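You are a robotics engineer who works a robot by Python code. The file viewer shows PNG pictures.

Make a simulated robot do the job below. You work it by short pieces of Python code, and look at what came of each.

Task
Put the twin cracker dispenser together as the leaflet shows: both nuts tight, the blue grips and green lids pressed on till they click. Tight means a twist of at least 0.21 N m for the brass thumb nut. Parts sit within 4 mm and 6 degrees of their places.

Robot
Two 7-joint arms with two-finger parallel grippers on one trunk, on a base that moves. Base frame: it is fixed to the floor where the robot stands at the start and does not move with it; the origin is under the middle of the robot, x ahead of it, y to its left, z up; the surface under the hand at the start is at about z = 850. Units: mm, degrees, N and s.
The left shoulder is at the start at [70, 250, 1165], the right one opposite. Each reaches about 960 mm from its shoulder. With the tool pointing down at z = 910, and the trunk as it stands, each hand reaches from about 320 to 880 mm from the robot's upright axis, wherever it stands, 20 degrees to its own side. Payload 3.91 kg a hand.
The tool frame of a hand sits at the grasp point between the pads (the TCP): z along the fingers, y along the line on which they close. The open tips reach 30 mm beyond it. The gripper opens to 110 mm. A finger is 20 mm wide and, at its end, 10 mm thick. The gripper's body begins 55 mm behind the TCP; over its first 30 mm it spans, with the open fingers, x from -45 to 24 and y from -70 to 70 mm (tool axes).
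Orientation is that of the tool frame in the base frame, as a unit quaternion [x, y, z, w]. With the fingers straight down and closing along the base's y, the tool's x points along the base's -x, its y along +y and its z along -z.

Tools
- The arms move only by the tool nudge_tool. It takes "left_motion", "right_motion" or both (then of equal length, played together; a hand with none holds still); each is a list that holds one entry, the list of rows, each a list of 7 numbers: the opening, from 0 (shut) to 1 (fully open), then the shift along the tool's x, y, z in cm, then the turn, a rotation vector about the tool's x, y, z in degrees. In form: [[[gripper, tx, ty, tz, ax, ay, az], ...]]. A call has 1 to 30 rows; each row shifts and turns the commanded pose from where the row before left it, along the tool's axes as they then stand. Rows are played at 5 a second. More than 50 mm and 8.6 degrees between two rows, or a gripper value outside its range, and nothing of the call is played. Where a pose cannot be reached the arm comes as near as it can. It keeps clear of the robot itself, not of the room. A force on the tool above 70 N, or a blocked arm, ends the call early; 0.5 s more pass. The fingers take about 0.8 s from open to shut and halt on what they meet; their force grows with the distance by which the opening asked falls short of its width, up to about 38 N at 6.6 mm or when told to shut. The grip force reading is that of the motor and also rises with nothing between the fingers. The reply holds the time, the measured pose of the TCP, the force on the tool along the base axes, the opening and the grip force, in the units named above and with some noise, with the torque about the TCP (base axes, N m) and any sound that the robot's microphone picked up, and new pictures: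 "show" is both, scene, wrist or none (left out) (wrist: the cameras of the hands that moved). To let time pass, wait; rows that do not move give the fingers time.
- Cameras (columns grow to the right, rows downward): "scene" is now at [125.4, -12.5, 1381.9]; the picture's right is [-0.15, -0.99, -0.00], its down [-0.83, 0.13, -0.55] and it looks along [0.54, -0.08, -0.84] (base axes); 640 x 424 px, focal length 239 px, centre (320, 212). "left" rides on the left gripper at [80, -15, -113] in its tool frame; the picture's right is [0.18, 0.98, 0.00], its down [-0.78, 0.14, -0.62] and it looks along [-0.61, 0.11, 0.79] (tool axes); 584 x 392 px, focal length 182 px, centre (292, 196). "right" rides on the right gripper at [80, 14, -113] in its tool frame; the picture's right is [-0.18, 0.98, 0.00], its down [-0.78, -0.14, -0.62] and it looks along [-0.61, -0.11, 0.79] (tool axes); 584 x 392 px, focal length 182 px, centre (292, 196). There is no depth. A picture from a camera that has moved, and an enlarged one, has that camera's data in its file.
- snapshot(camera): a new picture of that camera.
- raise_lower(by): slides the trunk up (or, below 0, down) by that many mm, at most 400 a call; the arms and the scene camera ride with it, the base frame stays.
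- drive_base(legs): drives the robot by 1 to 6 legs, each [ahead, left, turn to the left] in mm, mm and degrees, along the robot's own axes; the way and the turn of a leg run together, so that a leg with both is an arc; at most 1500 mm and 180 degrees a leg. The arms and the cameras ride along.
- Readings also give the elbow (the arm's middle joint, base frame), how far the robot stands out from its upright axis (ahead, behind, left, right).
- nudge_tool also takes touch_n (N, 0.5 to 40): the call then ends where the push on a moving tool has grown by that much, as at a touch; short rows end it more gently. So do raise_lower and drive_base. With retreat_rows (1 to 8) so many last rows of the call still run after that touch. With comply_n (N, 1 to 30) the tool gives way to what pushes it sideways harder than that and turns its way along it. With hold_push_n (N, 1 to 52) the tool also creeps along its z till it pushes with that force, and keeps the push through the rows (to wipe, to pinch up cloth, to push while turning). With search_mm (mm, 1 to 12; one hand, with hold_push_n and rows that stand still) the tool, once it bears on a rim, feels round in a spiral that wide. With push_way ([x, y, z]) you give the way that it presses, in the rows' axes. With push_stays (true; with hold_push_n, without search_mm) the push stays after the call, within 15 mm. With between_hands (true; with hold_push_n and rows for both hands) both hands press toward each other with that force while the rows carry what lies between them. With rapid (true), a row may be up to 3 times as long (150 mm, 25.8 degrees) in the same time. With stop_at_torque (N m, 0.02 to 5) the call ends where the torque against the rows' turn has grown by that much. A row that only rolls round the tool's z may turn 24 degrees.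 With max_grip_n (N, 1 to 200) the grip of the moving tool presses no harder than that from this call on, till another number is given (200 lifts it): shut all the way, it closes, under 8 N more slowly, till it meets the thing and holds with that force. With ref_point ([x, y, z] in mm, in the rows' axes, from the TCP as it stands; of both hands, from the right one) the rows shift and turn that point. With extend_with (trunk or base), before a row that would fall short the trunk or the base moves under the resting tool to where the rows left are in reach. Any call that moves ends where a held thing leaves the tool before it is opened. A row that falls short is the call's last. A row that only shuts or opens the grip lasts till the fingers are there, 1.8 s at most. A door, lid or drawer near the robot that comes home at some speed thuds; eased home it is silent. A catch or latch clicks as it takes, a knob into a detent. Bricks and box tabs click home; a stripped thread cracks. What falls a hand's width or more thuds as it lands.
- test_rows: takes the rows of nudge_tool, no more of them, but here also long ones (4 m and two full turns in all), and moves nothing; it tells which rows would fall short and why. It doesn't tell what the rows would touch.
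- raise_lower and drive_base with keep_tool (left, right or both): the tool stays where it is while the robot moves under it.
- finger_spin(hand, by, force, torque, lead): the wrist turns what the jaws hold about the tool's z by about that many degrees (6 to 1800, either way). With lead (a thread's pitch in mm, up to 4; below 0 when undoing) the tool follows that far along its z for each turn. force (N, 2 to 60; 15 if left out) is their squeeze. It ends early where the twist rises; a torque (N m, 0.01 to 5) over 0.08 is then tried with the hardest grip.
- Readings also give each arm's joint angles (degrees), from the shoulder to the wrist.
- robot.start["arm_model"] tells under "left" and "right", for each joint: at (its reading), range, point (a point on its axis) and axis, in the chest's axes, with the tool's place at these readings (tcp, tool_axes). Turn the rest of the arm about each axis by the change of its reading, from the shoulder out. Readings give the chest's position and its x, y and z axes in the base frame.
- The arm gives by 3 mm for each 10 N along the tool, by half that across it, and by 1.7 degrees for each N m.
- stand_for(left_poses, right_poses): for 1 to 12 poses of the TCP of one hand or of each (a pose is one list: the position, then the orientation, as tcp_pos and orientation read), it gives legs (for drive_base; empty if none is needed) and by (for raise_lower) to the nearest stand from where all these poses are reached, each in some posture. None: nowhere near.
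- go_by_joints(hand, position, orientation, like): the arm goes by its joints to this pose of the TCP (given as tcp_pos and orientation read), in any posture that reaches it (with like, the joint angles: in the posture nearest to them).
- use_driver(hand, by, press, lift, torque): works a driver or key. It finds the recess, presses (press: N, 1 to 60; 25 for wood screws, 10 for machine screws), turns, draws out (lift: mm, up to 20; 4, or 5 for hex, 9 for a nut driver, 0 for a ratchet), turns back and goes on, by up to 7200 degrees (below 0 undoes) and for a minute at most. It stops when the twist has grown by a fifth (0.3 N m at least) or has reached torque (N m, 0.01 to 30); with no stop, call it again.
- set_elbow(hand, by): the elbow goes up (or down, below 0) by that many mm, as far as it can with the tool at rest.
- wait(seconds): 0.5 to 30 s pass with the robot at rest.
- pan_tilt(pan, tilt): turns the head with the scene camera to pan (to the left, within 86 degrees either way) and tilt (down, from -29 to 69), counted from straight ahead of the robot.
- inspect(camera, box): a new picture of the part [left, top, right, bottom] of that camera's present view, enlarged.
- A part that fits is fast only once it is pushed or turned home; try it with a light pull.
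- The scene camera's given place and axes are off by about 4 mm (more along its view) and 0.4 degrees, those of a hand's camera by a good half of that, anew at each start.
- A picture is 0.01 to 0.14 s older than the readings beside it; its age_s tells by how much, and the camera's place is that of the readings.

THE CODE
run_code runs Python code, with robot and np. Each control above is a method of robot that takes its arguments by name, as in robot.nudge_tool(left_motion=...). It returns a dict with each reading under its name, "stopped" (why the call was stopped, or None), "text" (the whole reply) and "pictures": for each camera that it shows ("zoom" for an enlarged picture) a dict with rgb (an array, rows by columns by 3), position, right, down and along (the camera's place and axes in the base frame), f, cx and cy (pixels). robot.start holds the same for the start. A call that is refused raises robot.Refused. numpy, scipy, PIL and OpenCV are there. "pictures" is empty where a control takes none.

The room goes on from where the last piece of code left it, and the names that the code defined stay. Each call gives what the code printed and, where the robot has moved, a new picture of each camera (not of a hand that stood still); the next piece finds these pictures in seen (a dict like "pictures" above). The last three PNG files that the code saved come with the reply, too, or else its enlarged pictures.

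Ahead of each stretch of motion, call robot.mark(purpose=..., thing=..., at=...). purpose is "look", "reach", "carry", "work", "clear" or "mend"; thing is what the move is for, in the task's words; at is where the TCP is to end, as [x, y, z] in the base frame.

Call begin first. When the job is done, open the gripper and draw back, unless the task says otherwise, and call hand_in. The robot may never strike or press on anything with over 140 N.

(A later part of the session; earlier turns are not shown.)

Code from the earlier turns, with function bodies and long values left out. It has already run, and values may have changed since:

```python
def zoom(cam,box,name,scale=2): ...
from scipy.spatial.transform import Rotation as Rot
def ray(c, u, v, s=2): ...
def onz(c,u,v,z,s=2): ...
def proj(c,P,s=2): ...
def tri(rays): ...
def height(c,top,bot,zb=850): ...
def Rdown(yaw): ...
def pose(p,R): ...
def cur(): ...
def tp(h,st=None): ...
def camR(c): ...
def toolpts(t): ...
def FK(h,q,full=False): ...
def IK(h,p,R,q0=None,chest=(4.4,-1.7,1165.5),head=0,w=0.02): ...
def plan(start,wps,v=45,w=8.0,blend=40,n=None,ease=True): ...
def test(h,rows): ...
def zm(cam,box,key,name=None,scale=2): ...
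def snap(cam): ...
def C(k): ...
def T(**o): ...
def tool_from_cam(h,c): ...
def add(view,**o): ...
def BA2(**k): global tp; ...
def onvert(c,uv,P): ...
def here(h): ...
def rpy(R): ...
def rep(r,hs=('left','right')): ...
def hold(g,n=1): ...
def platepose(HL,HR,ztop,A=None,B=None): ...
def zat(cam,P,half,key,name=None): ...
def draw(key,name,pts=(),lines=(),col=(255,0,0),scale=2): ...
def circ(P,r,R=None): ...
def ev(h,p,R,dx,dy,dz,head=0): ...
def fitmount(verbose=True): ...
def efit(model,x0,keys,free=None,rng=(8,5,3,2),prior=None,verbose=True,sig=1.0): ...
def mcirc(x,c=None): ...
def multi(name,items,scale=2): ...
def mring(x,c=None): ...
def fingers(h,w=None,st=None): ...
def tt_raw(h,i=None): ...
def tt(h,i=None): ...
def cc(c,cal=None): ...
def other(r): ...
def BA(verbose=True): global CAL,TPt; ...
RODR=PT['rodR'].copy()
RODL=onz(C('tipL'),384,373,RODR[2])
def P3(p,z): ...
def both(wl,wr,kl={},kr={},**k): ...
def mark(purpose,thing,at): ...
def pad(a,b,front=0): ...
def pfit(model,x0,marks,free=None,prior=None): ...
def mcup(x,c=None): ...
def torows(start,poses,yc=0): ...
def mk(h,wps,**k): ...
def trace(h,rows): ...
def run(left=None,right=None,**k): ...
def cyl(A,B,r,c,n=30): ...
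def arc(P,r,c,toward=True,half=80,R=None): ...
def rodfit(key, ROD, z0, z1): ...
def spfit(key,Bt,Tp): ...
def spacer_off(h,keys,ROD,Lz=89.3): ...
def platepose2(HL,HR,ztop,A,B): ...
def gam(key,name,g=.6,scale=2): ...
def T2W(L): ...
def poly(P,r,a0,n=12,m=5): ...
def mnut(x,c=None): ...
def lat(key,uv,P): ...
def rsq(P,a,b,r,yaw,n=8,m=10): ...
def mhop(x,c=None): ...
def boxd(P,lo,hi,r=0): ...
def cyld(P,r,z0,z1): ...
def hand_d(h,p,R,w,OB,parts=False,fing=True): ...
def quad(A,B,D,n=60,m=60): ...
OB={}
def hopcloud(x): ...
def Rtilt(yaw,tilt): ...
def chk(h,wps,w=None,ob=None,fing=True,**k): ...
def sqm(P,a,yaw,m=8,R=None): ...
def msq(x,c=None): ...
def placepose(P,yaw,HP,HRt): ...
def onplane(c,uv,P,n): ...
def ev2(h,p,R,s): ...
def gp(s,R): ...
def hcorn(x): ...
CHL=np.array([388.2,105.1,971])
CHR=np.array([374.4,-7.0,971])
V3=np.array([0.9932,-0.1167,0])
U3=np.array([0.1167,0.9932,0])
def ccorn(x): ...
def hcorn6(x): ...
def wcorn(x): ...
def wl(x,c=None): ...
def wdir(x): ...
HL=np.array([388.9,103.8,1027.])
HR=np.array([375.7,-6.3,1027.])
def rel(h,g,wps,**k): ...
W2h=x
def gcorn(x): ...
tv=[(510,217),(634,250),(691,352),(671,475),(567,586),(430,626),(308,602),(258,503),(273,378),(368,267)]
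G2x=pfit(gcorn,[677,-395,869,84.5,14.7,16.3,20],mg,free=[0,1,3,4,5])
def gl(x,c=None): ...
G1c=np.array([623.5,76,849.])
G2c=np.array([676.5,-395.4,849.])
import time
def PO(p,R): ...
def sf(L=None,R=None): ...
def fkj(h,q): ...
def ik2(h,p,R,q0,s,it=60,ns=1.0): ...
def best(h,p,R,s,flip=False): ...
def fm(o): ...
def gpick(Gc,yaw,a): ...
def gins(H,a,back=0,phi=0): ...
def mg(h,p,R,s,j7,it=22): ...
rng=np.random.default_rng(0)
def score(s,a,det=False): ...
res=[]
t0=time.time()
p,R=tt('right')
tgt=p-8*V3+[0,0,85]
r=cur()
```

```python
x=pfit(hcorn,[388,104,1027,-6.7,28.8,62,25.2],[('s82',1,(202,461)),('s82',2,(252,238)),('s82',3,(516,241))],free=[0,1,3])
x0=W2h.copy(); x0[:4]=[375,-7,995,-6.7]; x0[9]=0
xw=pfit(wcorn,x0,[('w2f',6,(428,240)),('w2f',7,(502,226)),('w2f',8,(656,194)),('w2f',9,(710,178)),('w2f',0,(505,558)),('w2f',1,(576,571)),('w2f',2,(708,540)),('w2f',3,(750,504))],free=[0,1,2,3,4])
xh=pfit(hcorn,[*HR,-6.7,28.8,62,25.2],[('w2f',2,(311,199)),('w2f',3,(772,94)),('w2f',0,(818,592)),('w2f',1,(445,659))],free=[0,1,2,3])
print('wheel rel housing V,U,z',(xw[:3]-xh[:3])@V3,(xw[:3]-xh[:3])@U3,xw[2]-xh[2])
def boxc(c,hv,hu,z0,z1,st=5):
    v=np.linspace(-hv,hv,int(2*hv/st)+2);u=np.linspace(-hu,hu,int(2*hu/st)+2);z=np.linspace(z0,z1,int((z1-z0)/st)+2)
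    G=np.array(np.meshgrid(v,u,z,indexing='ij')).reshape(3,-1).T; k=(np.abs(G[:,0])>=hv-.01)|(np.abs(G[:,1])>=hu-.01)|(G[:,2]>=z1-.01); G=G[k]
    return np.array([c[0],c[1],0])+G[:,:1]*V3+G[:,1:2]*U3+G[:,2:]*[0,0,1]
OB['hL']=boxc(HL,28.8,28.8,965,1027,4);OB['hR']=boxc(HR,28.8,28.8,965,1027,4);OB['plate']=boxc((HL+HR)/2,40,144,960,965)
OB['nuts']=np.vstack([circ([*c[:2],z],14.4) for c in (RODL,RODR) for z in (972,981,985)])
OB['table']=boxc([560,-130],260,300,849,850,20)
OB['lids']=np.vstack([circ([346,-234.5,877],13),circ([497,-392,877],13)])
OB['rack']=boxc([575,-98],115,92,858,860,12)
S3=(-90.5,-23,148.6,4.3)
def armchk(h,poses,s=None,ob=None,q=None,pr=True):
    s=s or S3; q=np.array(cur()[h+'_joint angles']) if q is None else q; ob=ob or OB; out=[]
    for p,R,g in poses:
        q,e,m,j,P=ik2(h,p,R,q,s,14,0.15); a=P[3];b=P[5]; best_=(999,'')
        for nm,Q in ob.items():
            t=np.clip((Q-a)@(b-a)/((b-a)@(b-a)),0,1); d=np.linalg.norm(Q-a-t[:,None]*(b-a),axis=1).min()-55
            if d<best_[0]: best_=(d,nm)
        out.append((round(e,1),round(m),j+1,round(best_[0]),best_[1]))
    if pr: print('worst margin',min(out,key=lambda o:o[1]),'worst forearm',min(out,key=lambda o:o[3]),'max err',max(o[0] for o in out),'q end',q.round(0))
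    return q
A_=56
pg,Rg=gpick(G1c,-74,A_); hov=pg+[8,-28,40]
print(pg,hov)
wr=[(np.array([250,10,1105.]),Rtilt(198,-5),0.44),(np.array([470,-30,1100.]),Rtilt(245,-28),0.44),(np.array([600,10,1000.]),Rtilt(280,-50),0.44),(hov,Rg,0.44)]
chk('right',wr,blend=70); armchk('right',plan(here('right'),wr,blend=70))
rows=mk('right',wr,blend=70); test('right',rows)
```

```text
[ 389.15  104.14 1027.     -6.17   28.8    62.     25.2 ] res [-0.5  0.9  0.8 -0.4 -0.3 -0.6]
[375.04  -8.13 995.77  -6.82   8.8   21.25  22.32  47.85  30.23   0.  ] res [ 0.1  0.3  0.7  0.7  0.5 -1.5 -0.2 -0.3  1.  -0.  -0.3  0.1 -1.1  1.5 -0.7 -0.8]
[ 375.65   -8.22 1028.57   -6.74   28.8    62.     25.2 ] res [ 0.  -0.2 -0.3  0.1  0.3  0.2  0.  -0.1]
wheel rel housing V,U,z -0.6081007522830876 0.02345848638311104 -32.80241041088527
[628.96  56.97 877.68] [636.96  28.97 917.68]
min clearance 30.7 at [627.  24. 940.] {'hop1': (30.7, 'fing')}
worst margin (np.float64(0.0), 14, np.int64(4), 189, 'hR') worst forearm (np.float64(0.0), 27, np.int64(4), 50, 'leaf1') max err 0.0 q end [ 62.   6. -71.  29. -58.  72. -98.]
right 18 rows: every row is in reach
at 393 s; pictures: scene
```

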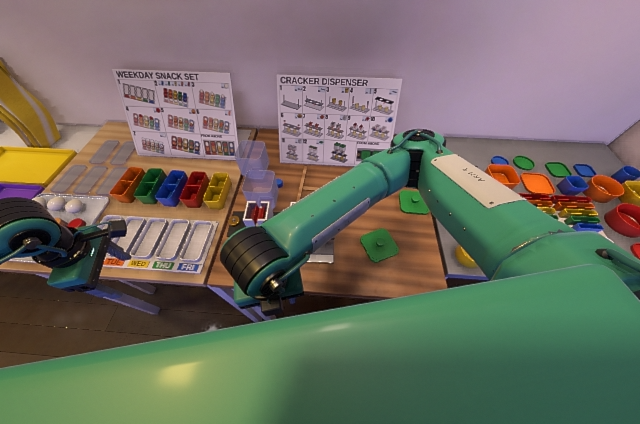

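```python
mark('reach','blue grip',hov)
run(right=rows)
zat('right',G1c+[0,0,10],40,'g1a','a.png')
zat('scene',(CHR+CHL)/2+[0,0,30],54,'s83','b.png')
```

```text
right meas-pred [ 0.62 -3.24  0.84] rot [-0.06  0.09 -0.16]
t 396.8 stopped: None
right [637.53  25.99 918.45] rpy [ -0.19  55.97 -74.32] F [-0.7, 0.4, -0.2] T [-0.01, -0.03, 0.02] w 48.3 gf 0.1 
   q [61.1, 7.3, -66.7, 33.1, -63.0, 72.2, -95.5] elb [354.0, -280.3, 1128.0]
at 397 s; pictures: scene, right, a.png, b.png
```

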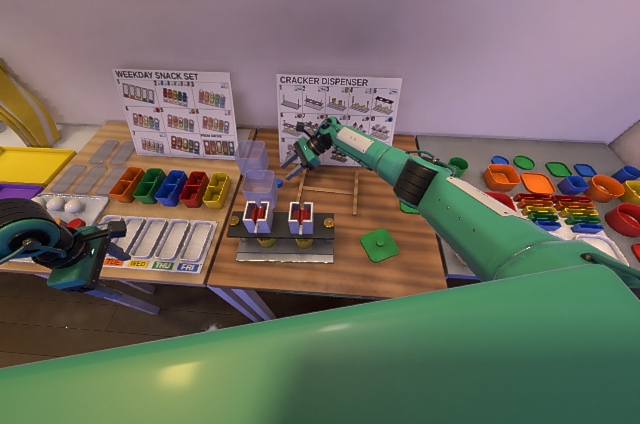

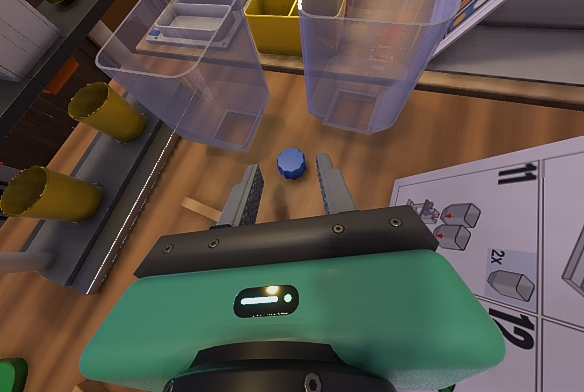

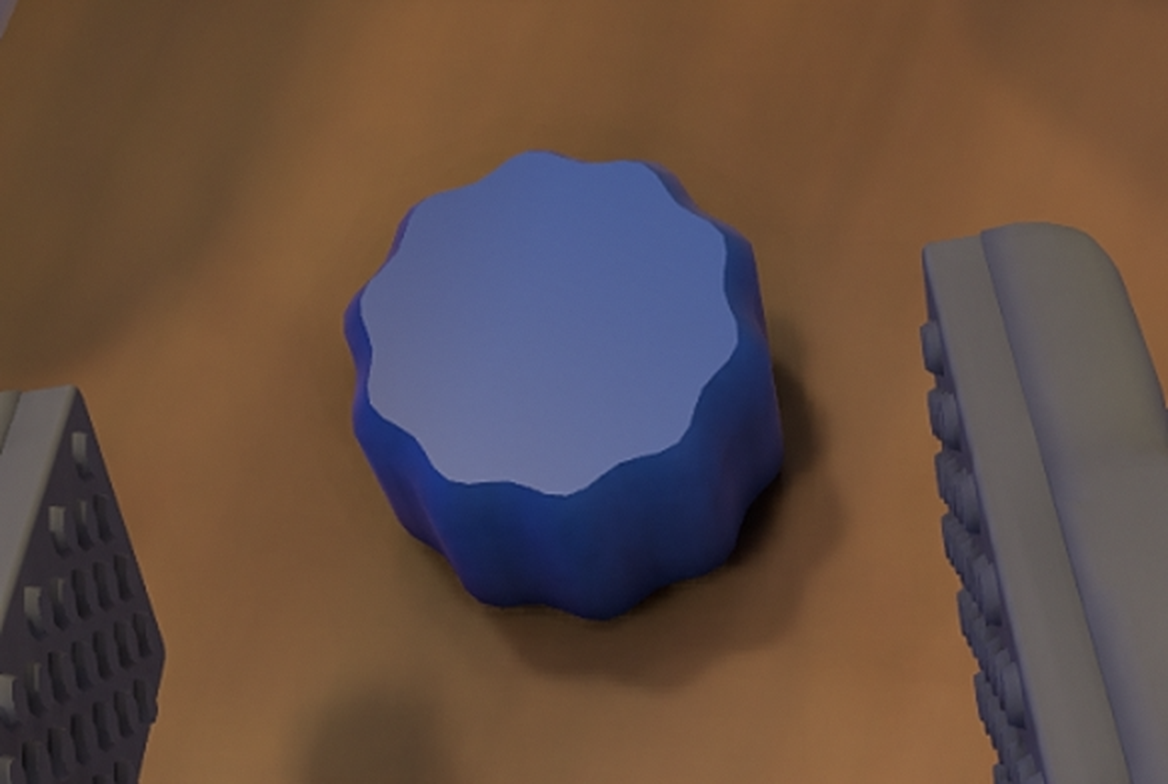

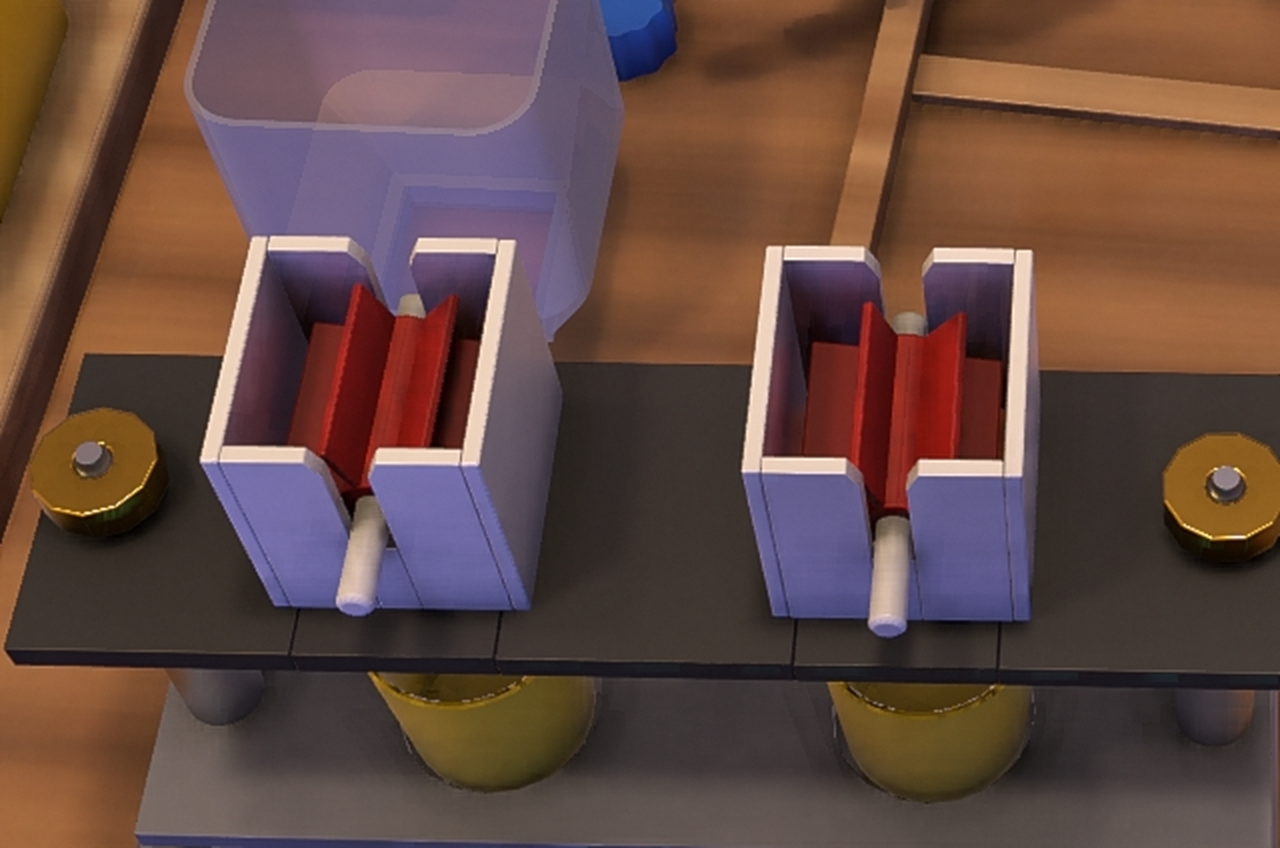

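```python
def assign(model,x,key,uvs,idx):
    P=proj(C(key),np.vstack(model(x))[idx]); return [(key,idx[int(np.linalg.norm(P-uv,axis=1).argmin())],uv) for uv in uvs]
top=list(range(10));bot=list(range(10,20))
m=[('g2b',(-k)%10,uv) for k,uv in enumerate(tv)]+assign(gcorn,G2x,'g2a',[(772,335),(853,368),(881,440),(853,515),(675,356),(594,425)],top)
G2y=pfit(gcorn,G2x,m,free=[0,1,2,3,4])
t1=[(535,151),(648,165),(723,238),(737,340),(680,440),(562,496),(447,480),(370,400),(362,298),(417,207)]
Q=np.array([onz(C('g1a'),*uv,868) for uv in t1]); c0=Q.mean(0); an=np.degrees(np.arctan2(*(Q-c0)[:,1::-1].T)); print(c0,np.linalg.norm(Q-c0,axis=1).mean(),an.round(0))
x0=np.array([*c0,an[0],14.6,16.3,19])
m=[('g1a',(-k)%10,uv) for k,uv in enumerate(t1)]
G1y=pfit(gcorn,x0,m,free=[0,1,3,4])
m+=assign(gcorn,G1y,'g1a',[(600,619),(490,604),(724,562),(782,468)],bot)
G1y=pfit(gcorn,G1y,m,free=[0,1,3,4,5,6])
zat('scene',G1c+[0,0,10],54,'s83b')
multi('a.png',[(k,gl(G1y)) for k in ('g1a','s83b','L1')])
for nm,H,cs,tip in (('L',HL,[(202,461),(252,237),(516,240),(479,464),(276,604),(530,609)],(355,606)),('R',HR,[(743,471),(767,246),(1032,250),(1022,476),(773,616),(1030,620)],(887,628))):
    xh=pfit(hcorn,[*H,-6.7,28.8,62,25.2],[('s83',i,uv) for i,uv in zip((1,2,3,0,5,4),cs)],free=[0,1,3,5])
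    o,d=ray(C('s83'),*tip); q=o+d*(((xh[:3]-o)@V3-48.2)/(d@V3)); print(nm,'tip',q,(q-xh[:3])@U3)
```

```text
[ 676.51 -394.86  870.45   84.46   14.76   16.37   20.  ] res [ -3.5  -3.1  -0.3  -0.4   0.8   3.5  -9.2   9.9  -5.3   2.1   0.6   5.2   5.2  -0.5  -8.4   4.7  -6.5   1.8  -4.1  -1.6  -7.1   3.   -7.4   3.3
  -7.    3.6 -10.7   9.1 -10.1   3.1  -5.8   0. ]
[621.78  77.21 868.  ] 14.765516409499366 [ 104.   69.   34.   -1.  -37.  -75. -110. -147.  178.  144.]
[621.78  77.21 868.   105.7   14.78  16.3   19.  ] res [-5.5  1.  -4.1 -0.4  1.1 -1.2  1.   3.3 -2.5  3.   3.5 -0.7  0.5 -1.   0.3  2.2 -0.1 -1.4  5.7 -5.1]
[621.81  77.23 868.   105.79  14.78  16.38  20.21] res [-5.4  0.9 -3.9 -0.6  1.4 -1.5  1.5  2.9 -1.8  2.7  4.3 -0.9  1.2 -1.   0.9  2.3  0.2 -1.3  5.9 -5.   6.   1.  -3.9 -1.5 -4.7  5.  -2.  -3.1]
[ 389.22  104.04 1027.     -6.23   28.8    61.45   25.2 ] res [-0.9  0.4  0.8 -0.4 -0.1 -0.5 -0.5  0.7 -0.2  0.8  1.  -1. ]
L tip [ 341.25  108.8  1001.12] -0.8702268475925642
[ 375.97   -7.63 1027.     -6.48   28.8    61.93   25.2 ] res [-0.7  0.7  0.3 -0.3 -0.1 -0.4 -0.6  0.1  0.9 -0.2  0.3  0. ]
R tip [328.06  -2.35 996.34] -0.3470595283104234
at 397 s; pictures: a.png
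```

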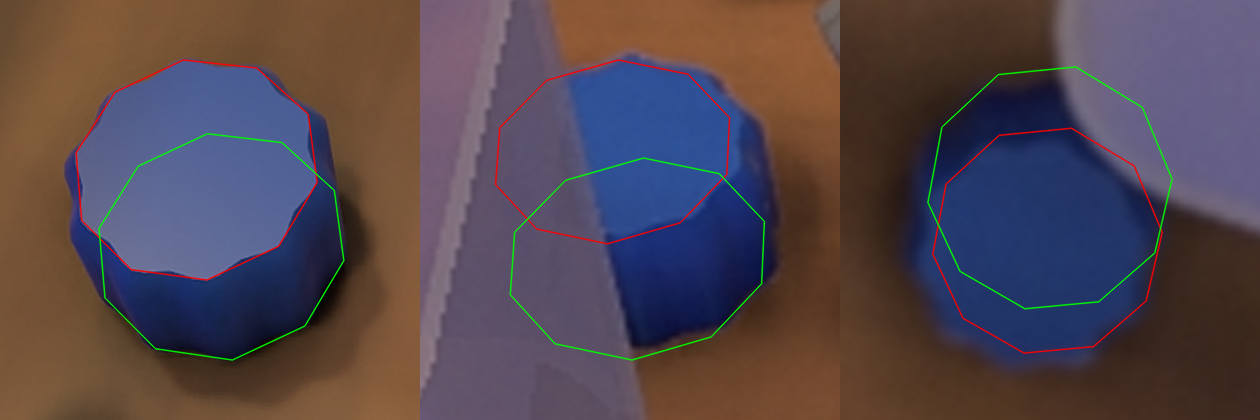

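```python
G1c=np.array([621.8,77.2,849.2])
pg,Rg=gpick(G1c,-74.2,A_); print(pg)
wr=[(pg+[1,-4,12],Rg,0.42),(pg,Rg,0.40)]
chk('right',wr,blend=8)
mark('reach','blue grip',pg)
rows=mk('right',wr,v=16,blend=8)+hold(0.0,2)
run(right=rows,max_grip_n=200)
zat('right',G1c+[0,0,10],50,'g1b','a.png')
```

```text
[627.19  58.15 877.88]
min clearance 3.5 at [627.  58. 878.] {'hop1': (16.5, 'fing'), 'table': (3.5, 'fing'), 'rack': (17.5, 'back')}
right meas-pred [-0.57 -1.02 -0.48] rot [0.24 0.19 0.17]
t 399.8 stopped: None
right [626.81  57.47 877.56] rpy [ -0.2   56.28 -74.2 ] F [0.1, 0.3, 0.1] T [-0.03, -0.02, -0.05] w 30.7 gf 37.4 
   q [59.7, 0.4, -66.5, 22.8, -62.9, 71.3, -101.6] elb [345.8, -230.5, 1118.9]
at 400 s; pictures: scene, right, a.png
```

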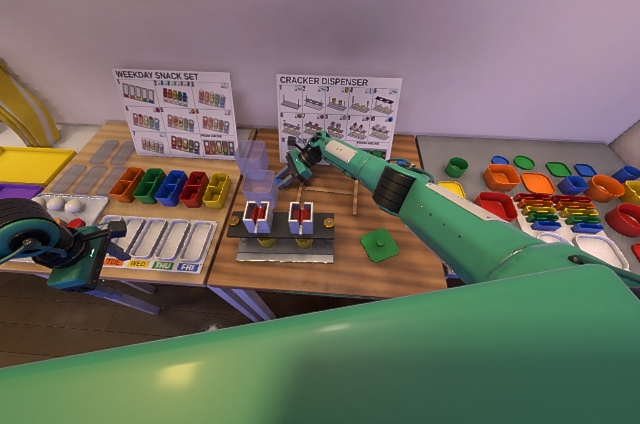

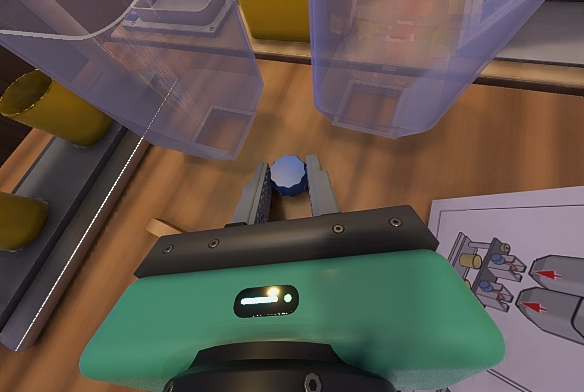

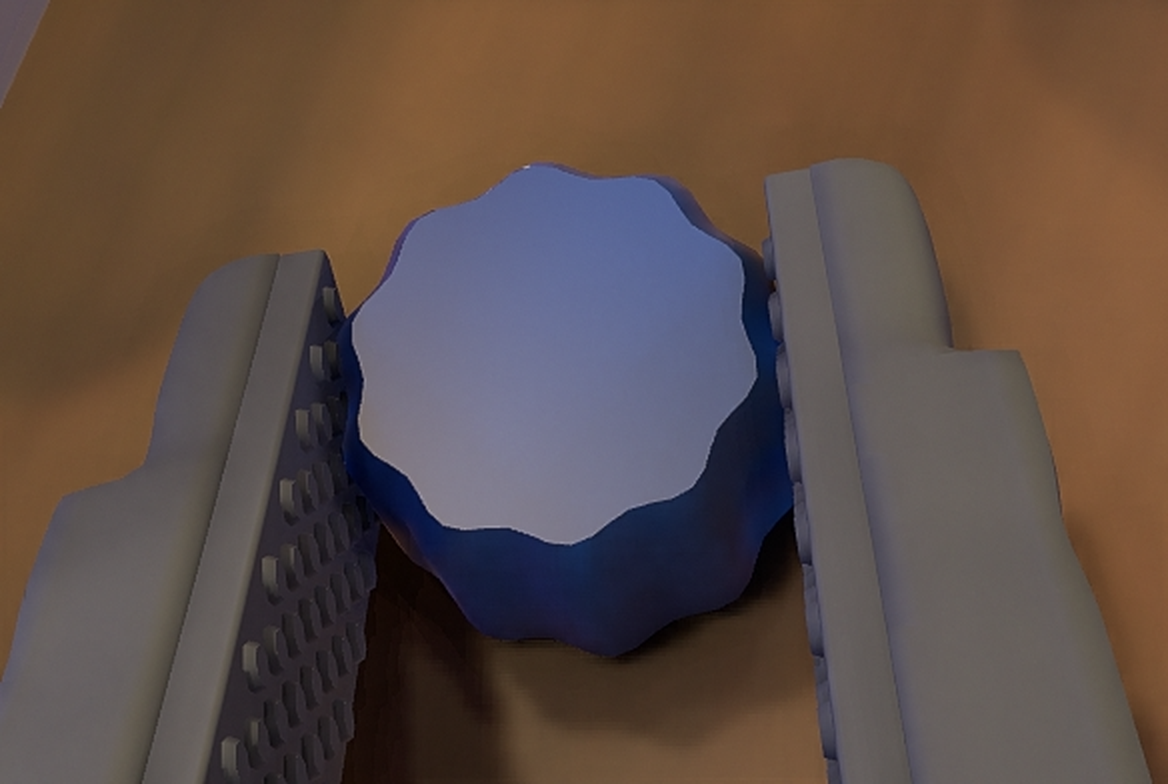

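```python
def kcorn(x):
    # top centre xyz, rotvec(3) extra tilt on KR0 ; r
    R=Rot.from_rotvec(x[3:6],degrees=True)*KR0
    c=np.array([(x[6]*np.cos(np.radians(36*k)),x[6]*np.sin(np.radians(36*k)),0) for k in range(10)]+[(16.38*np.cos(np.radians(36*k)),16.38*np.sin(np.radians(36*k)),-20) for k in range(10)])
    return [q[None] for q in np.array(x[:3])+R.apply(c)]
t1b=[(535,165),(655,180),(740,256),(755,372),(694,488),(569,545),(444,526),(359,437),(353,326),(421,216)]
KR0=Rot.from_euler('z',105.8,degrees=True)
m=[('g1b',(-k)%10,uv) for k,uv in enumerate(t1b)]
x=pfit(kcorn,[621.8,77.2,868,0,0,0,14.78],m,free=[0,1,2,5])
m+=assign(kcorn,x,'g1b',[(615,656),(495,638),(740,598)],bot)
x2=pfit(kcorn,x,m,free=[0,1,2,3,4,5])
p,R=tt('right'); KP=R.inv().apply(x[:3]-p); KR=R.inv()*Rot.from_rotvec(x[3:6],degrees=True)*KR0; KA=KR.apply([0,0,1.]); print(KP,KA)
def kpose(tip,gap,phi=0,v=None):
    v=V3 if v is None else v
    yaw=np.degrees(np.arctan2(v[1],v[0])); R0=Rot.from_rotvec(v*phi,degrees=True)*Rtilt(yaw,90-A_)
    a=R0.apply(KA); w=np.cross(a,-v); R1=Rot.from_rotvec(w/np.linalg.norm(w)*np.arcsin(np.linalg.norm(w)))*R0
    return np.array(tip)-v*(gap+20)-R1.apply(KP),R1
def handpts(h,p,R,w):
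    cy=-15 if h=='left' else 14; o=[]
    def bx(a,b,n=5): return np.array(np.meshgrid(*[np.linspace(a[i],b[i],n) for i in range(3)])).reshape(3,-1).T
    for s in (-1,1): o+=[bx([-10,s*w/2,0],[10,s*(w/2+10),32],3),bx([-12,s*w/2,-62],[12,s*(w/2+17),0],4)]
    o+=[bx([-23,-55,-75],[23,55,-55]),bx([-24,-60,-106],[24,60,-72]),bx([-45,-30,-128],[-20,30,-66]),bx([74,cy-18,-148],[110,cy+18,-103]),bx([30,cy-12,-145],[80,cy+8,-112],3)]
    sp=np.random.default_rng(1).normal(size=(150,3)); o.append(sp/np.linalg.norm(sp,axis=1)[:,None]*62+[0,0,-190])
    return p+R.apply(np.vstack(o))
def hh(pl,pr): return hand_d('left',pl[0],pl[1],pl[2]*110,{'r':handpts('right',pr[0],pr[1],max(31,pr[2]*110))},True).get('r',(999,''))
HL=np.array([389.1,103.9,1027.]); VL=np.array([np.cos(np.radians(-6.35)),np.sin(np.radians(-6.35)),0])
tipL=HL-45.5*VL+[0,0,-32.5]
RH=Rtilt(-6.35,-30); pH=HL+4*VL+[0,0,-19]
for phi in (0,8,15):
    pi_,Ri=kpose(tipL,25,phi,VL); ps,_=kpose(tipL,-13,phi,VL)
    print(phi,pi_,fm(best('right',pi_,Ri,S3)),fm(best('right',ps,Ri,S3)),hh((pH,RH,.53),(ps,Ri,.28)),hand_d('right',ps,Ri,31,{k:OB[k] for k in ('hL','hR','plate','nuts')},True))
print(hand_d('left',pH,RH,76,OB,True),fm(best('left',pH,RH,S3)))
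```

```text
[621.64  75.34 870.59   0.     0.     0.32  14.78] res [-2.6  0.3  0.  -0.8  1.9  2.3  2.8  3.6 -1.3 -2.   1.9 -1.6 -1.1 -2.   1.4  1.1 -0.5 -4.  -2.7  3.1]
[621.7   75.19 870.9   -0.02  -0.93   0.13  14.78] res [-2.   0.3  0.4 -1.3  2.   1.4  2.6  3.  -2.1 -2.1  0.7 -1.2 -2.  -1.3  1.2  2.  -0.2 -3.1 -2.2  3.8  4.2 -0.1 -2.1 -2.5 -0.6  1.1]
[ 4.53 -0.05 19.34] [ 0.83 -0.   -0.56]
0 [ 292.23  114.74 1013.1 ]  14j2  17j2 (15.0, 'fing') {'hL': (5.6, 'fing'), 'hR': (53.4, 'fing'), 'plate': (20.6, 'fing'), 'nuts': (43.8, 'fing')}
8 [ 291.94  112.17 1012.93]  17j2  21j2 (14.5, 'fing') {'hL': (5.5, 'fing'), 'hR': (50.4, 'fing'), 'plate': (17.8, 'fing'), 'nuts': (44.8, 'fing')}
15 [ 291.7   109.95 1012.48]  20j2  24j2 (14.8, 'fing') {'hL': (5.4, 'fing'), 'hR': (48.4, 'fing'), 'plate': (15.5, 'fing'), 'nuts': (46.1, 'fing')}
{'hop2': (182.5, 'back'), 'hop1': (77.6, 'back'), 'hL': (8.9, 'fing'), 'hR': (27.2, 'fing'), 'plate': (12.0, 'fing'), 'nuts': (9.3, 'fing'), 'table': (127.0, 'fing'), 'rack': (155.8, 'fing')}  28j6
at 400 s; pictures: none, as the robot has not moved
```

```python
pi_,Ri=kpose(tipL,25,10,VL)
p,R=tt('right')
wr=[(p+[8,-30,70],R,0),(np.array([540,-60,1075.]),Rtilt(-58,-25),0),(np.array([380,-40,1110.]),Rtilt(-28,10),0),(pi_+[-22,-25,50],Ri,0),(pi_,Ri,0)]
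hovL=pH-RH.apply([0,0,72])
wl_=[(np.array([330,370,1090.]),Rtilt(72,-5),0.7),(np.array([430,230,1100.]),Rtilt(20,-22),0.7),(hovL,RH,0.69)]
kr=dict(blend=[40,70,70,30,30],v=42); kl=dict(blend=60)
n=max(len(mk('right',wr,**kr)),len(mk('left',wl_,**kl))); print(n)
PR=plan(here('right'),wr,n=n,**kr); PL=plan(here('left'),wl_,n=n,**kl)
ob={k:v for k,v in OB.items() if k not in('table','rack')}
chk('right',wr,w=31,ob=ob,**kr); chk('left',wl_,ob=ob,**kl)
print([hh(a,b)[0] for a,b in zip(PL,PR)])
armchk('right',PR); armchk('left',PL)
L,R_=mk('left',wl_,n=n,**kl),mk('right',wr,n=n,**kr)
r=robot.test_rows(left_motion=[L],right_motion=[R_]); print(r['text'])
print(np.c_[trace('right',R_),trace('left',L)].round(0))
```

```text
20
min clearance 16.4 at [628.  53. 888.] {'hop2': (28.8, 'fing'), 'hop1': (16.4, 'fing')}
min clearance 15.3 at [ 429.  108. 1072.] {'hL': (15.3, 'fing')}
[999, 999, 999, 999, 999, 999, 999, 999, 999, 999, 167.4, 153.2, 152.4, 135.4, 113.8, 105.3, 98.9, 104.8, 103.7, 103.1]
worst margin (np.float64(0.0), 17, np.int64(2), 166, 'hR') worst forearm (np.float64(0.0), 22, np.int64(4), 48, 'leaf1') max err 0.0 q end [  90.   -6. -114.  117. -130.   89.  -34.]
worst margin (np.float64(0.0), 14, np.int64(4), 289, 'plate') worst forearm (np.float64(0.0), 16, np.int64(6), 174, 'hL') max err 0.0 q end [  87.   23.  -98.   88.  -68.   99. -126.]
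every row is in reach
[[ 629.   50.  896.  266.  399. 1035.]
 [ 631.   34.  932.  283.  391. 1049.]
 [ 623.   18.  961.  299.  384. 1063.]
 [ 606.    0.  987.  316.  373. 1076.]
 [ 585.  -18. 1014.  334.  358. 1085.]
 [ 564.  -36. 1041.  343.  348. 1089.]
 [ 539.  -48. 1062.  353.  337. 1091.]
 [ 516.  -52. 1075.  363.  324. 1093.]
 [ 492.  -53. 1085.  373.  309. 1094.]
 [ 466.  -51. 1091.  384.  294. 1095.]
 [ 439.  -47. 1097.  395.  280. 1096.]
 [ 414.  -41. 1101.  404.  265. 1097.]
 [ 391.  -32. 1102.  412.  250. 1097.]
 [ 362.  -14. 1099.  418.  236. 1096.]
 [ 334.   12. 1090.  425.  212. 1094.]
 [ 309.   41. 1080.  429.  184. 1089.]
 [ 285.   70. 1069.  429.  157. 1083.]
 [ 277.   92. 1049.  429.  130. 1077.]
 [ 287.  106. 1024.  429.  109. 1073.]
 [ 292.  112. 1013.  429.   99. 1070.]]
at 400 s; pictures: scene
```

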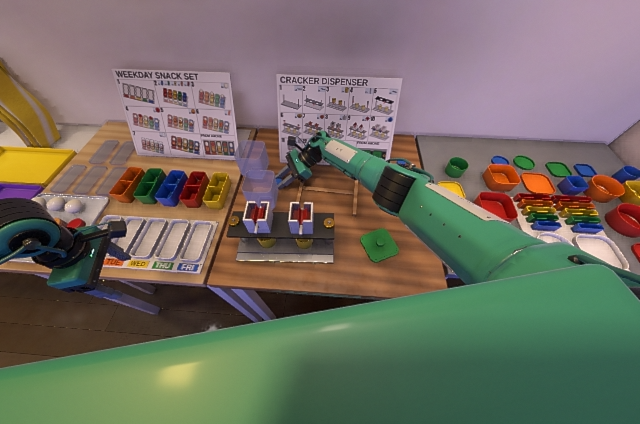

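```python
mark('carry','blue grip',pi_)
run(left=L,right=R_)
zat('left',HL-15*VL+[0,0,-20],90,'k1l','a.png')
zat('right',tipL,80,'k1r','b.png')
zat('scene',tipL,54,'s84','c.png')
```

```text
left meas-pred [-1.74  0.45  0.66] rot [-0.3  -0.26  0.1 ]
right meas-pred [-0.4   4.06 -2.67] rot [-0.01 -0.1   0.15]
t 404.8 stopped: None
left [ 427.27   99.89 1070.96] rpy [-0.32 29.71 -6.41] F [-0.4, -0.1, 0.6] T [0.03, 0.0, 0.02] w 76.7 gf 0.0 
   q [83.2, 24.8, -91.3, 89.9, -71.7, 102.5, -123.2] elb [322.1, 406.5, 1267.4]
right [ 291.47  115.59 1010.16] rpy [ 11.98 -33.21 -12.93] F [-0.5, -0.9, 0.2] T [0.02, 0.0, -0.02] w 30.7 gf 38.2 
   q [85.3, -5.4, -111.0, 117.2, -133.6, 93.7, -38.0] elb [388.1, -187.9, 1271.9]
at 405 s; pictures: scene, right, left, a.png, b.png, c.png
```

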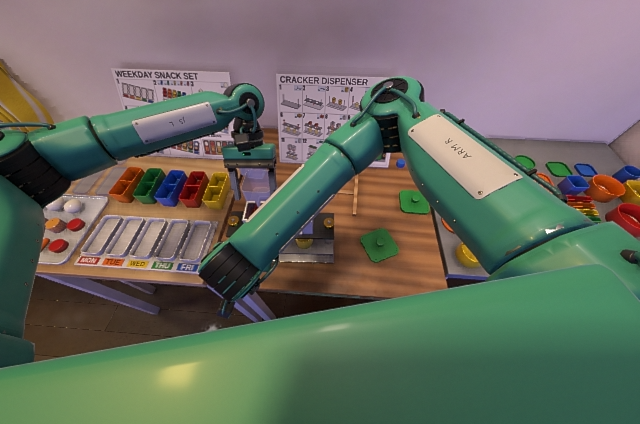

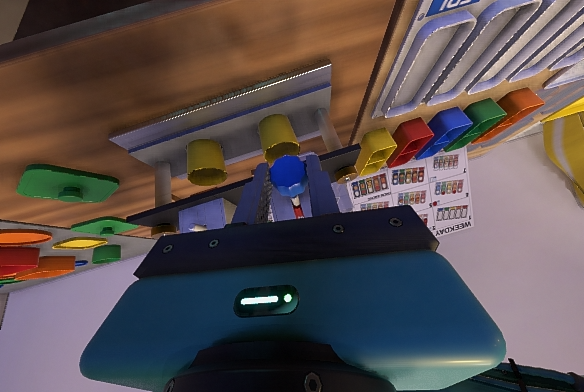

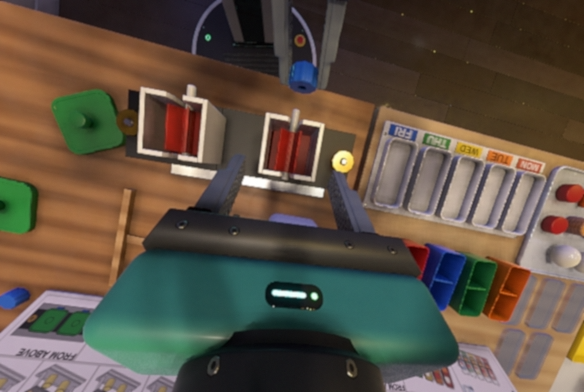

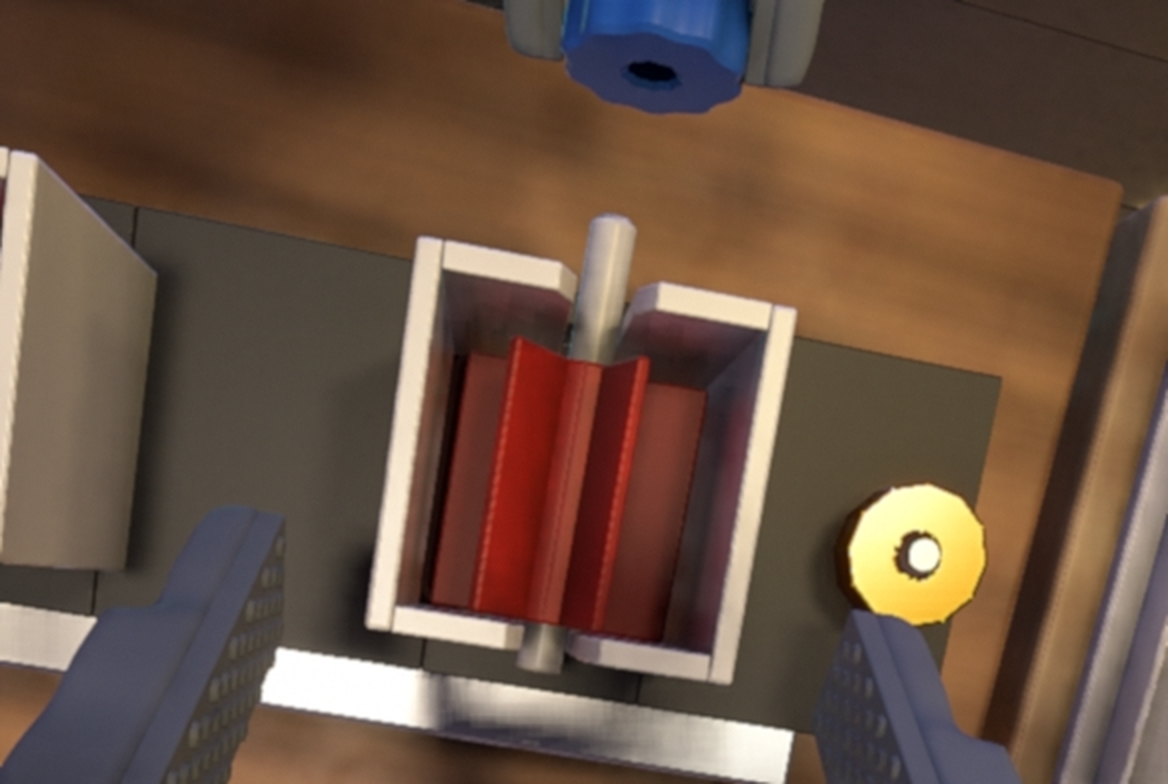

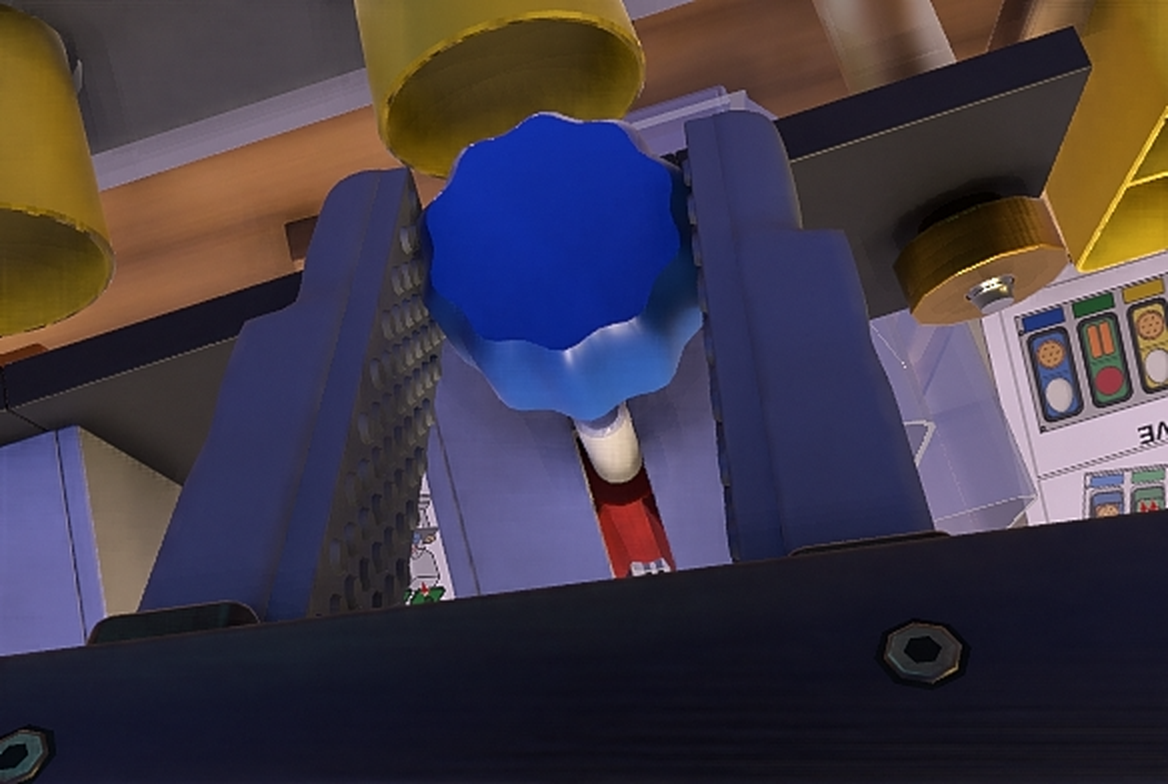

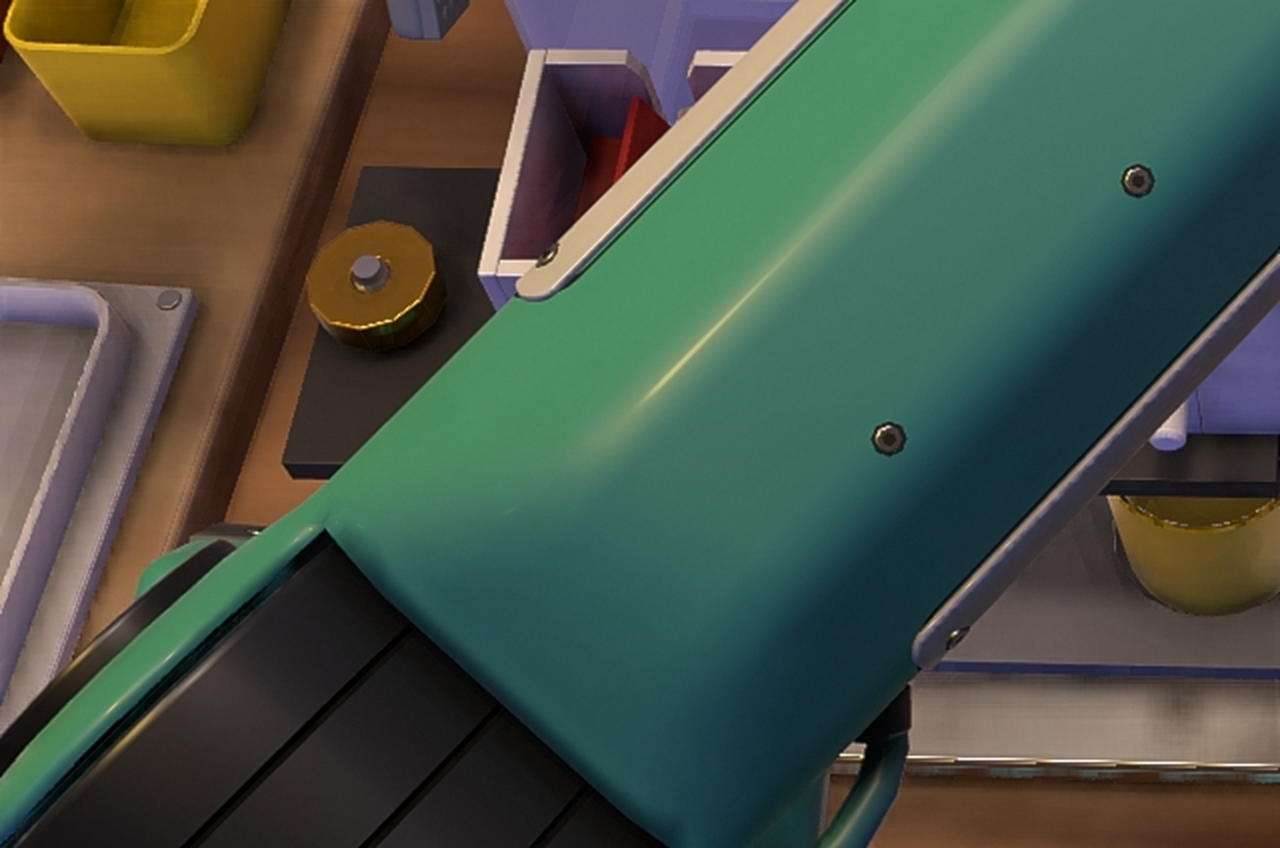

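```python
zat('left',tipL-15*VL,50,'k1l2','a.png')
zat('right',tipL,30,'k1r2','b.png')
p,R=tt('right'); print(p+R.apply(KP), R.apply(KA))
```

```text
[298.78 117.98 991.85] [-0.99  0.11 -0.  ]
at 405 s; pictures: a.png, b.png
```

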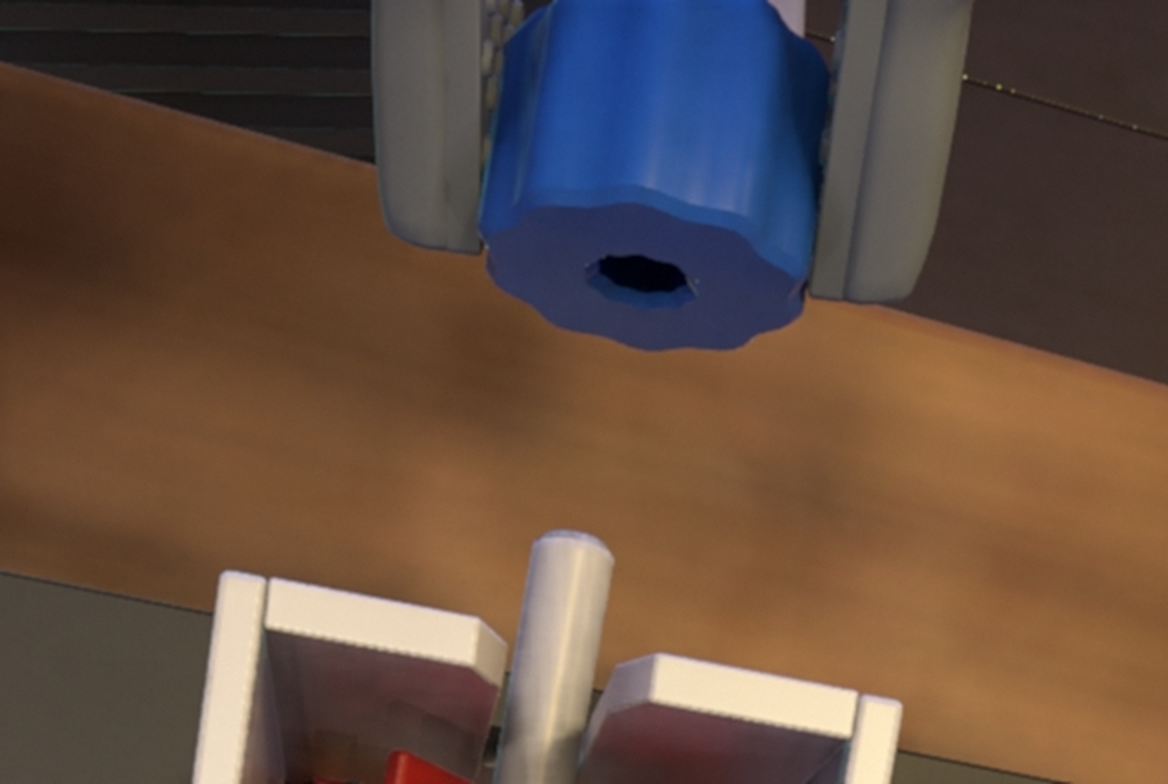

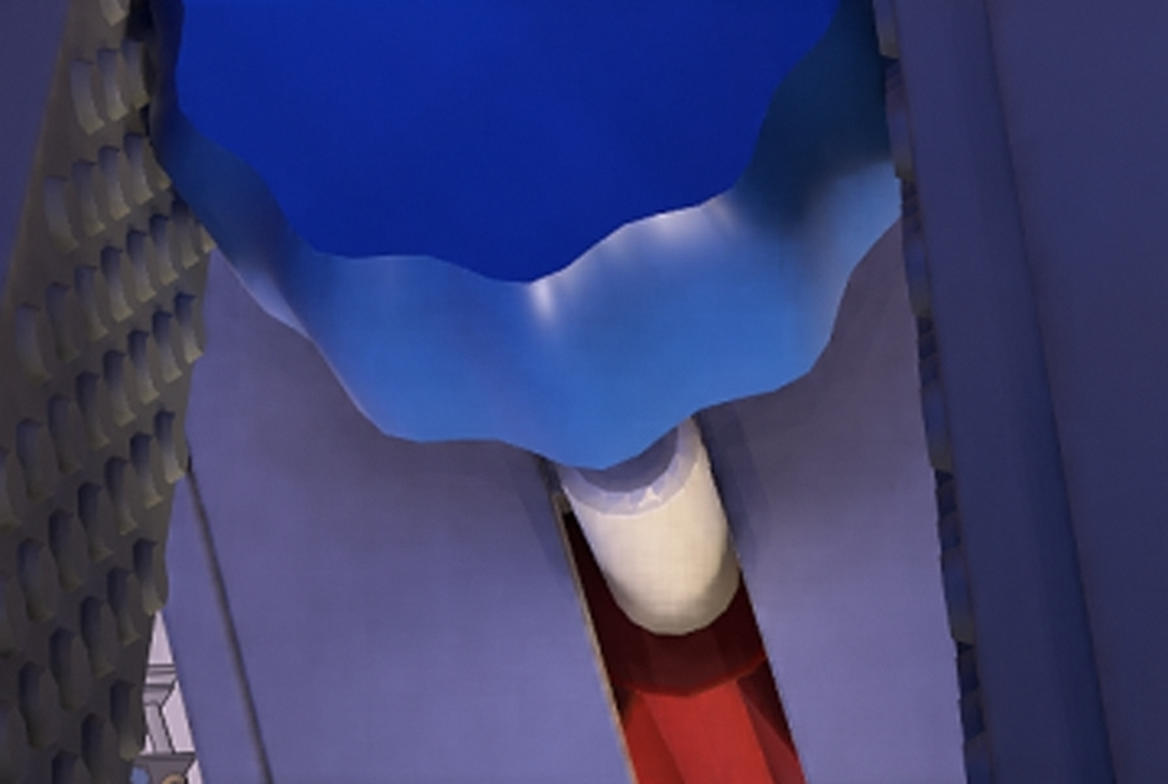

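```python
def frame(v):
    v=v/np.linalg.norm(v); u=np.cross([0,0,1.],v); u/=np.linalg.norm(u); return Rot.from_matrix(np.stack([u,np.cross(v,u),v],1))
def ksmodel(x):
    # 0-2 knob top,3-5 rotvec,6-8 shaft tip,9 yaw,10 pitch,11-13 left offset,14 hole r,15 knob length,16 inner face r
    R=Rot.from_rotvec(x[3:6],degrees=True)*KR0; K=np.array(x[:3]); a=R.apply([0,0,1.])
    ring=lambda r,z:[q[None] for q in K+R.apply([(r*np.cos(np.radians(36*k)),r*np.sin(np.radians(36*k)),z) for k in range(10)])]
    v=np.array([np.cos(np.radians(x[9])),np.sin(np.radians(x[9])),np.tan(np.radians(x[10]))]); v/=np.linalg.norm(v); F=frame(v); S=np.array(x[6:9])
    o=ring(14.78,0)+ring(16.38,-x[15]+0.0)+ring(x[16],-x[15])+[circ(K-a*x[15],x[14],R),circ(S+v*0.9,4,F),circ(S,3.1,F),circ(S+v*25.5,4,F),circ(S+v*78.5-v*0.5,4,F)]
    return o+[q+x[11:14] for q in o]   # +35 : left camera
p,R=tt('right'); KR0=R*KR
x0=np.array([*(p+R.apply(KP)),0,0,0,*tipL,-6.35,0,0,0,0,5.5,20,15.5])
mr=assign(ksmodel,x0,'k1r',[(540,113),(618,121),(671,171),(679,241),(640,317),(567,350),(482,338),(430,280),(426,208),(470,145)],top)
mr+=assign(ksmodel,x0,'k1r2',[(528,283),(733,190),(315,250),(183,112)],top)+assign(ksmodel,x0,'k1r2',[(600,469),(388,433),(812,370)],bot)
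mr+=[('k1r2',31,uv) for uv in [(563,480),(590,508),(625,515),(670,498),(697,460),(697,425)]]+[('k1r2',32,uv) for uv in [(590,480),(620,492),(660,478),(680,440)]]+[('k1r2',33,uv) for uv in [(610,598),(640,625),(680,634),(720,615),(741,575)]]
ml=[('k1l2',65,uv) for uv in [(586,268),(600,293),(640,306),(680,306),(699,290),(640,255),(610,254),(685,270)]]+[('k1l2',66,uv) for uv in [(531,550),(545,539),(572,537),(598,545),(614,561)]]+[('k1l2',67,(572,531))]
ml+=[('k1l',69,uv) for uv in [(516,664),(540,671),(560,672)]][1:2]
pri=[2,2,2,1,1,1,3,3,3,.3,.5,1,1,1,1,1,1]
x=pfit(ksmodel,x0,mr+ml,prior=pri)
ml2=assign(ksmodel,x,'k1l2',[(552,326),(655,351),(735,349),(803,315),(730,231),(635,203),(540,206)],list(range(55,65)))
x=pfit(ksmodel,x0,mr+ml+ml2,prior=pri); KSx=x
def report(x):
    R=Rot.from_rotvec(x[3:6],degrees=True)*KR0; a=R.apply([0,0,1.]); hole=x[:3]-a*x[15]
    v=np.array([np.cos(np.radians(x[9])),np.sin(np.radians(x[9])),np.tan(np.radians(x[10]))]); F=frame(v); d=F.inv().apply(x[6:9]-hole)
    print('tip-hole (U,z,V)',d,'knob axis err deg (U,z)',np.degrees(F.inv().apply(-a)[:2])); return d,F,a
report(x)
M=ksmodel(x); draw('k1l2','a.png',lines=[np.vstack(M[55:65]+M[55:56])]+M[65:69]); draw('k1r2','b.png',lines=[np.vstack(M[:10]),np.vstack(M[10:20])]+M[30:34])
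xh=pfit(hcorn,[*HL,-6.35,28.8,62,25.2],[('k1l',0,(418,237)),('k1l',1,(797,309)),('k1l',2,(731,684)),('k1l',3,(365,628))],free=[0,1,2,3])
```

```text
[297.63 118.24 992.48   0.18  -0.64   0.2  342.41 110.54 998.21  -7.39  -0.06   1.7   -0.49   0.59   5.49  18.86  15.5 ] res [ 0.8  0.6 -0.1  1.3  1.3  0.9  3.   4.7  0.6 -1.9 -3.5  1.1  1.   0.7  1.5  4.7  1.   3.8 -1.2  2.3  1.3  0.9  1.7 -2.  -0.4  1.  -5.7 -5.   4.
 -2.3  2.6 -1.4 -4.7  1.9  1.9 -1.6 -1.5 -0.4 -0.6  0.7  3.   0.3  0.2  0.7 -3.3  1.  -0.   0.2 -0.9 -0.4  0.3  1.6 -0.2 -1.4  1.5 -0.   0.4  2.4
 -1.5  1.6  1.1  0.1  0.7 -0.4 -0.6  0.1  0.3  0.2 -0.6  0.2 -0.5  0.5  1.2 -3.5 -0.1  1.7 -0.5  0.6 -0.  -1.1  0. ]
[297.92 118.02 992.1   -2.43   2.94  -3.59 349.12 109.75 996.03  -7.79   0.34  -3.64  -4.28  12.69  16.56  21.8   18.36] res [ -8.5  -2.1  -8.   -1.6  -3.6  -2.    2.4   1.8   4.3  -4.1   2.3   0.5   5.    1.8   0.8   6.   -4.6   3.9  -9.9   0.8  16.7  -0.6  11.5  -7.8
  10.4   3.8  -7.4  -1.4  -8.5   0.5  -9.7   7.5 -26.7   1.6  -4.3  -4.7  -1.9   2.    2.6   2.6  -0.6   0.3   3.5   4.2  -6.1  -0.7  -0.8  -0.1
  -1.7   3.8 -17.3 -23.7 -22.   -7.1  26.9  22.9  13.7   4.7  -8.3  -4.2  21.8  39.7   4.3 -13.7  46.7 -43.2  50.4 -59.1 -29.6 -57.1 -97.6 -23.1
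  48.4  35.5 -36.3  79.8  58.7  76.8  -0.4   0.    0.1  -2.4   2.9  -3.6   1.7   0.3   0.5  -4.8   0.7  -3.6  -4.3  12.7  11.1   1.8   2.9]
tip-hole (U,z,V) [-0.47  4.7  30.11] knob axis err deg (U,z) [-2.05 -2.81]
[ 389.22  104.01 1028.24   -6.25   28.8    62.     25.2 ] res [-0.5 -0.3 -0.3  0.1  0.   0.6  0.7 -0.4]
at 405 s; pictures: a.png, b.png
```

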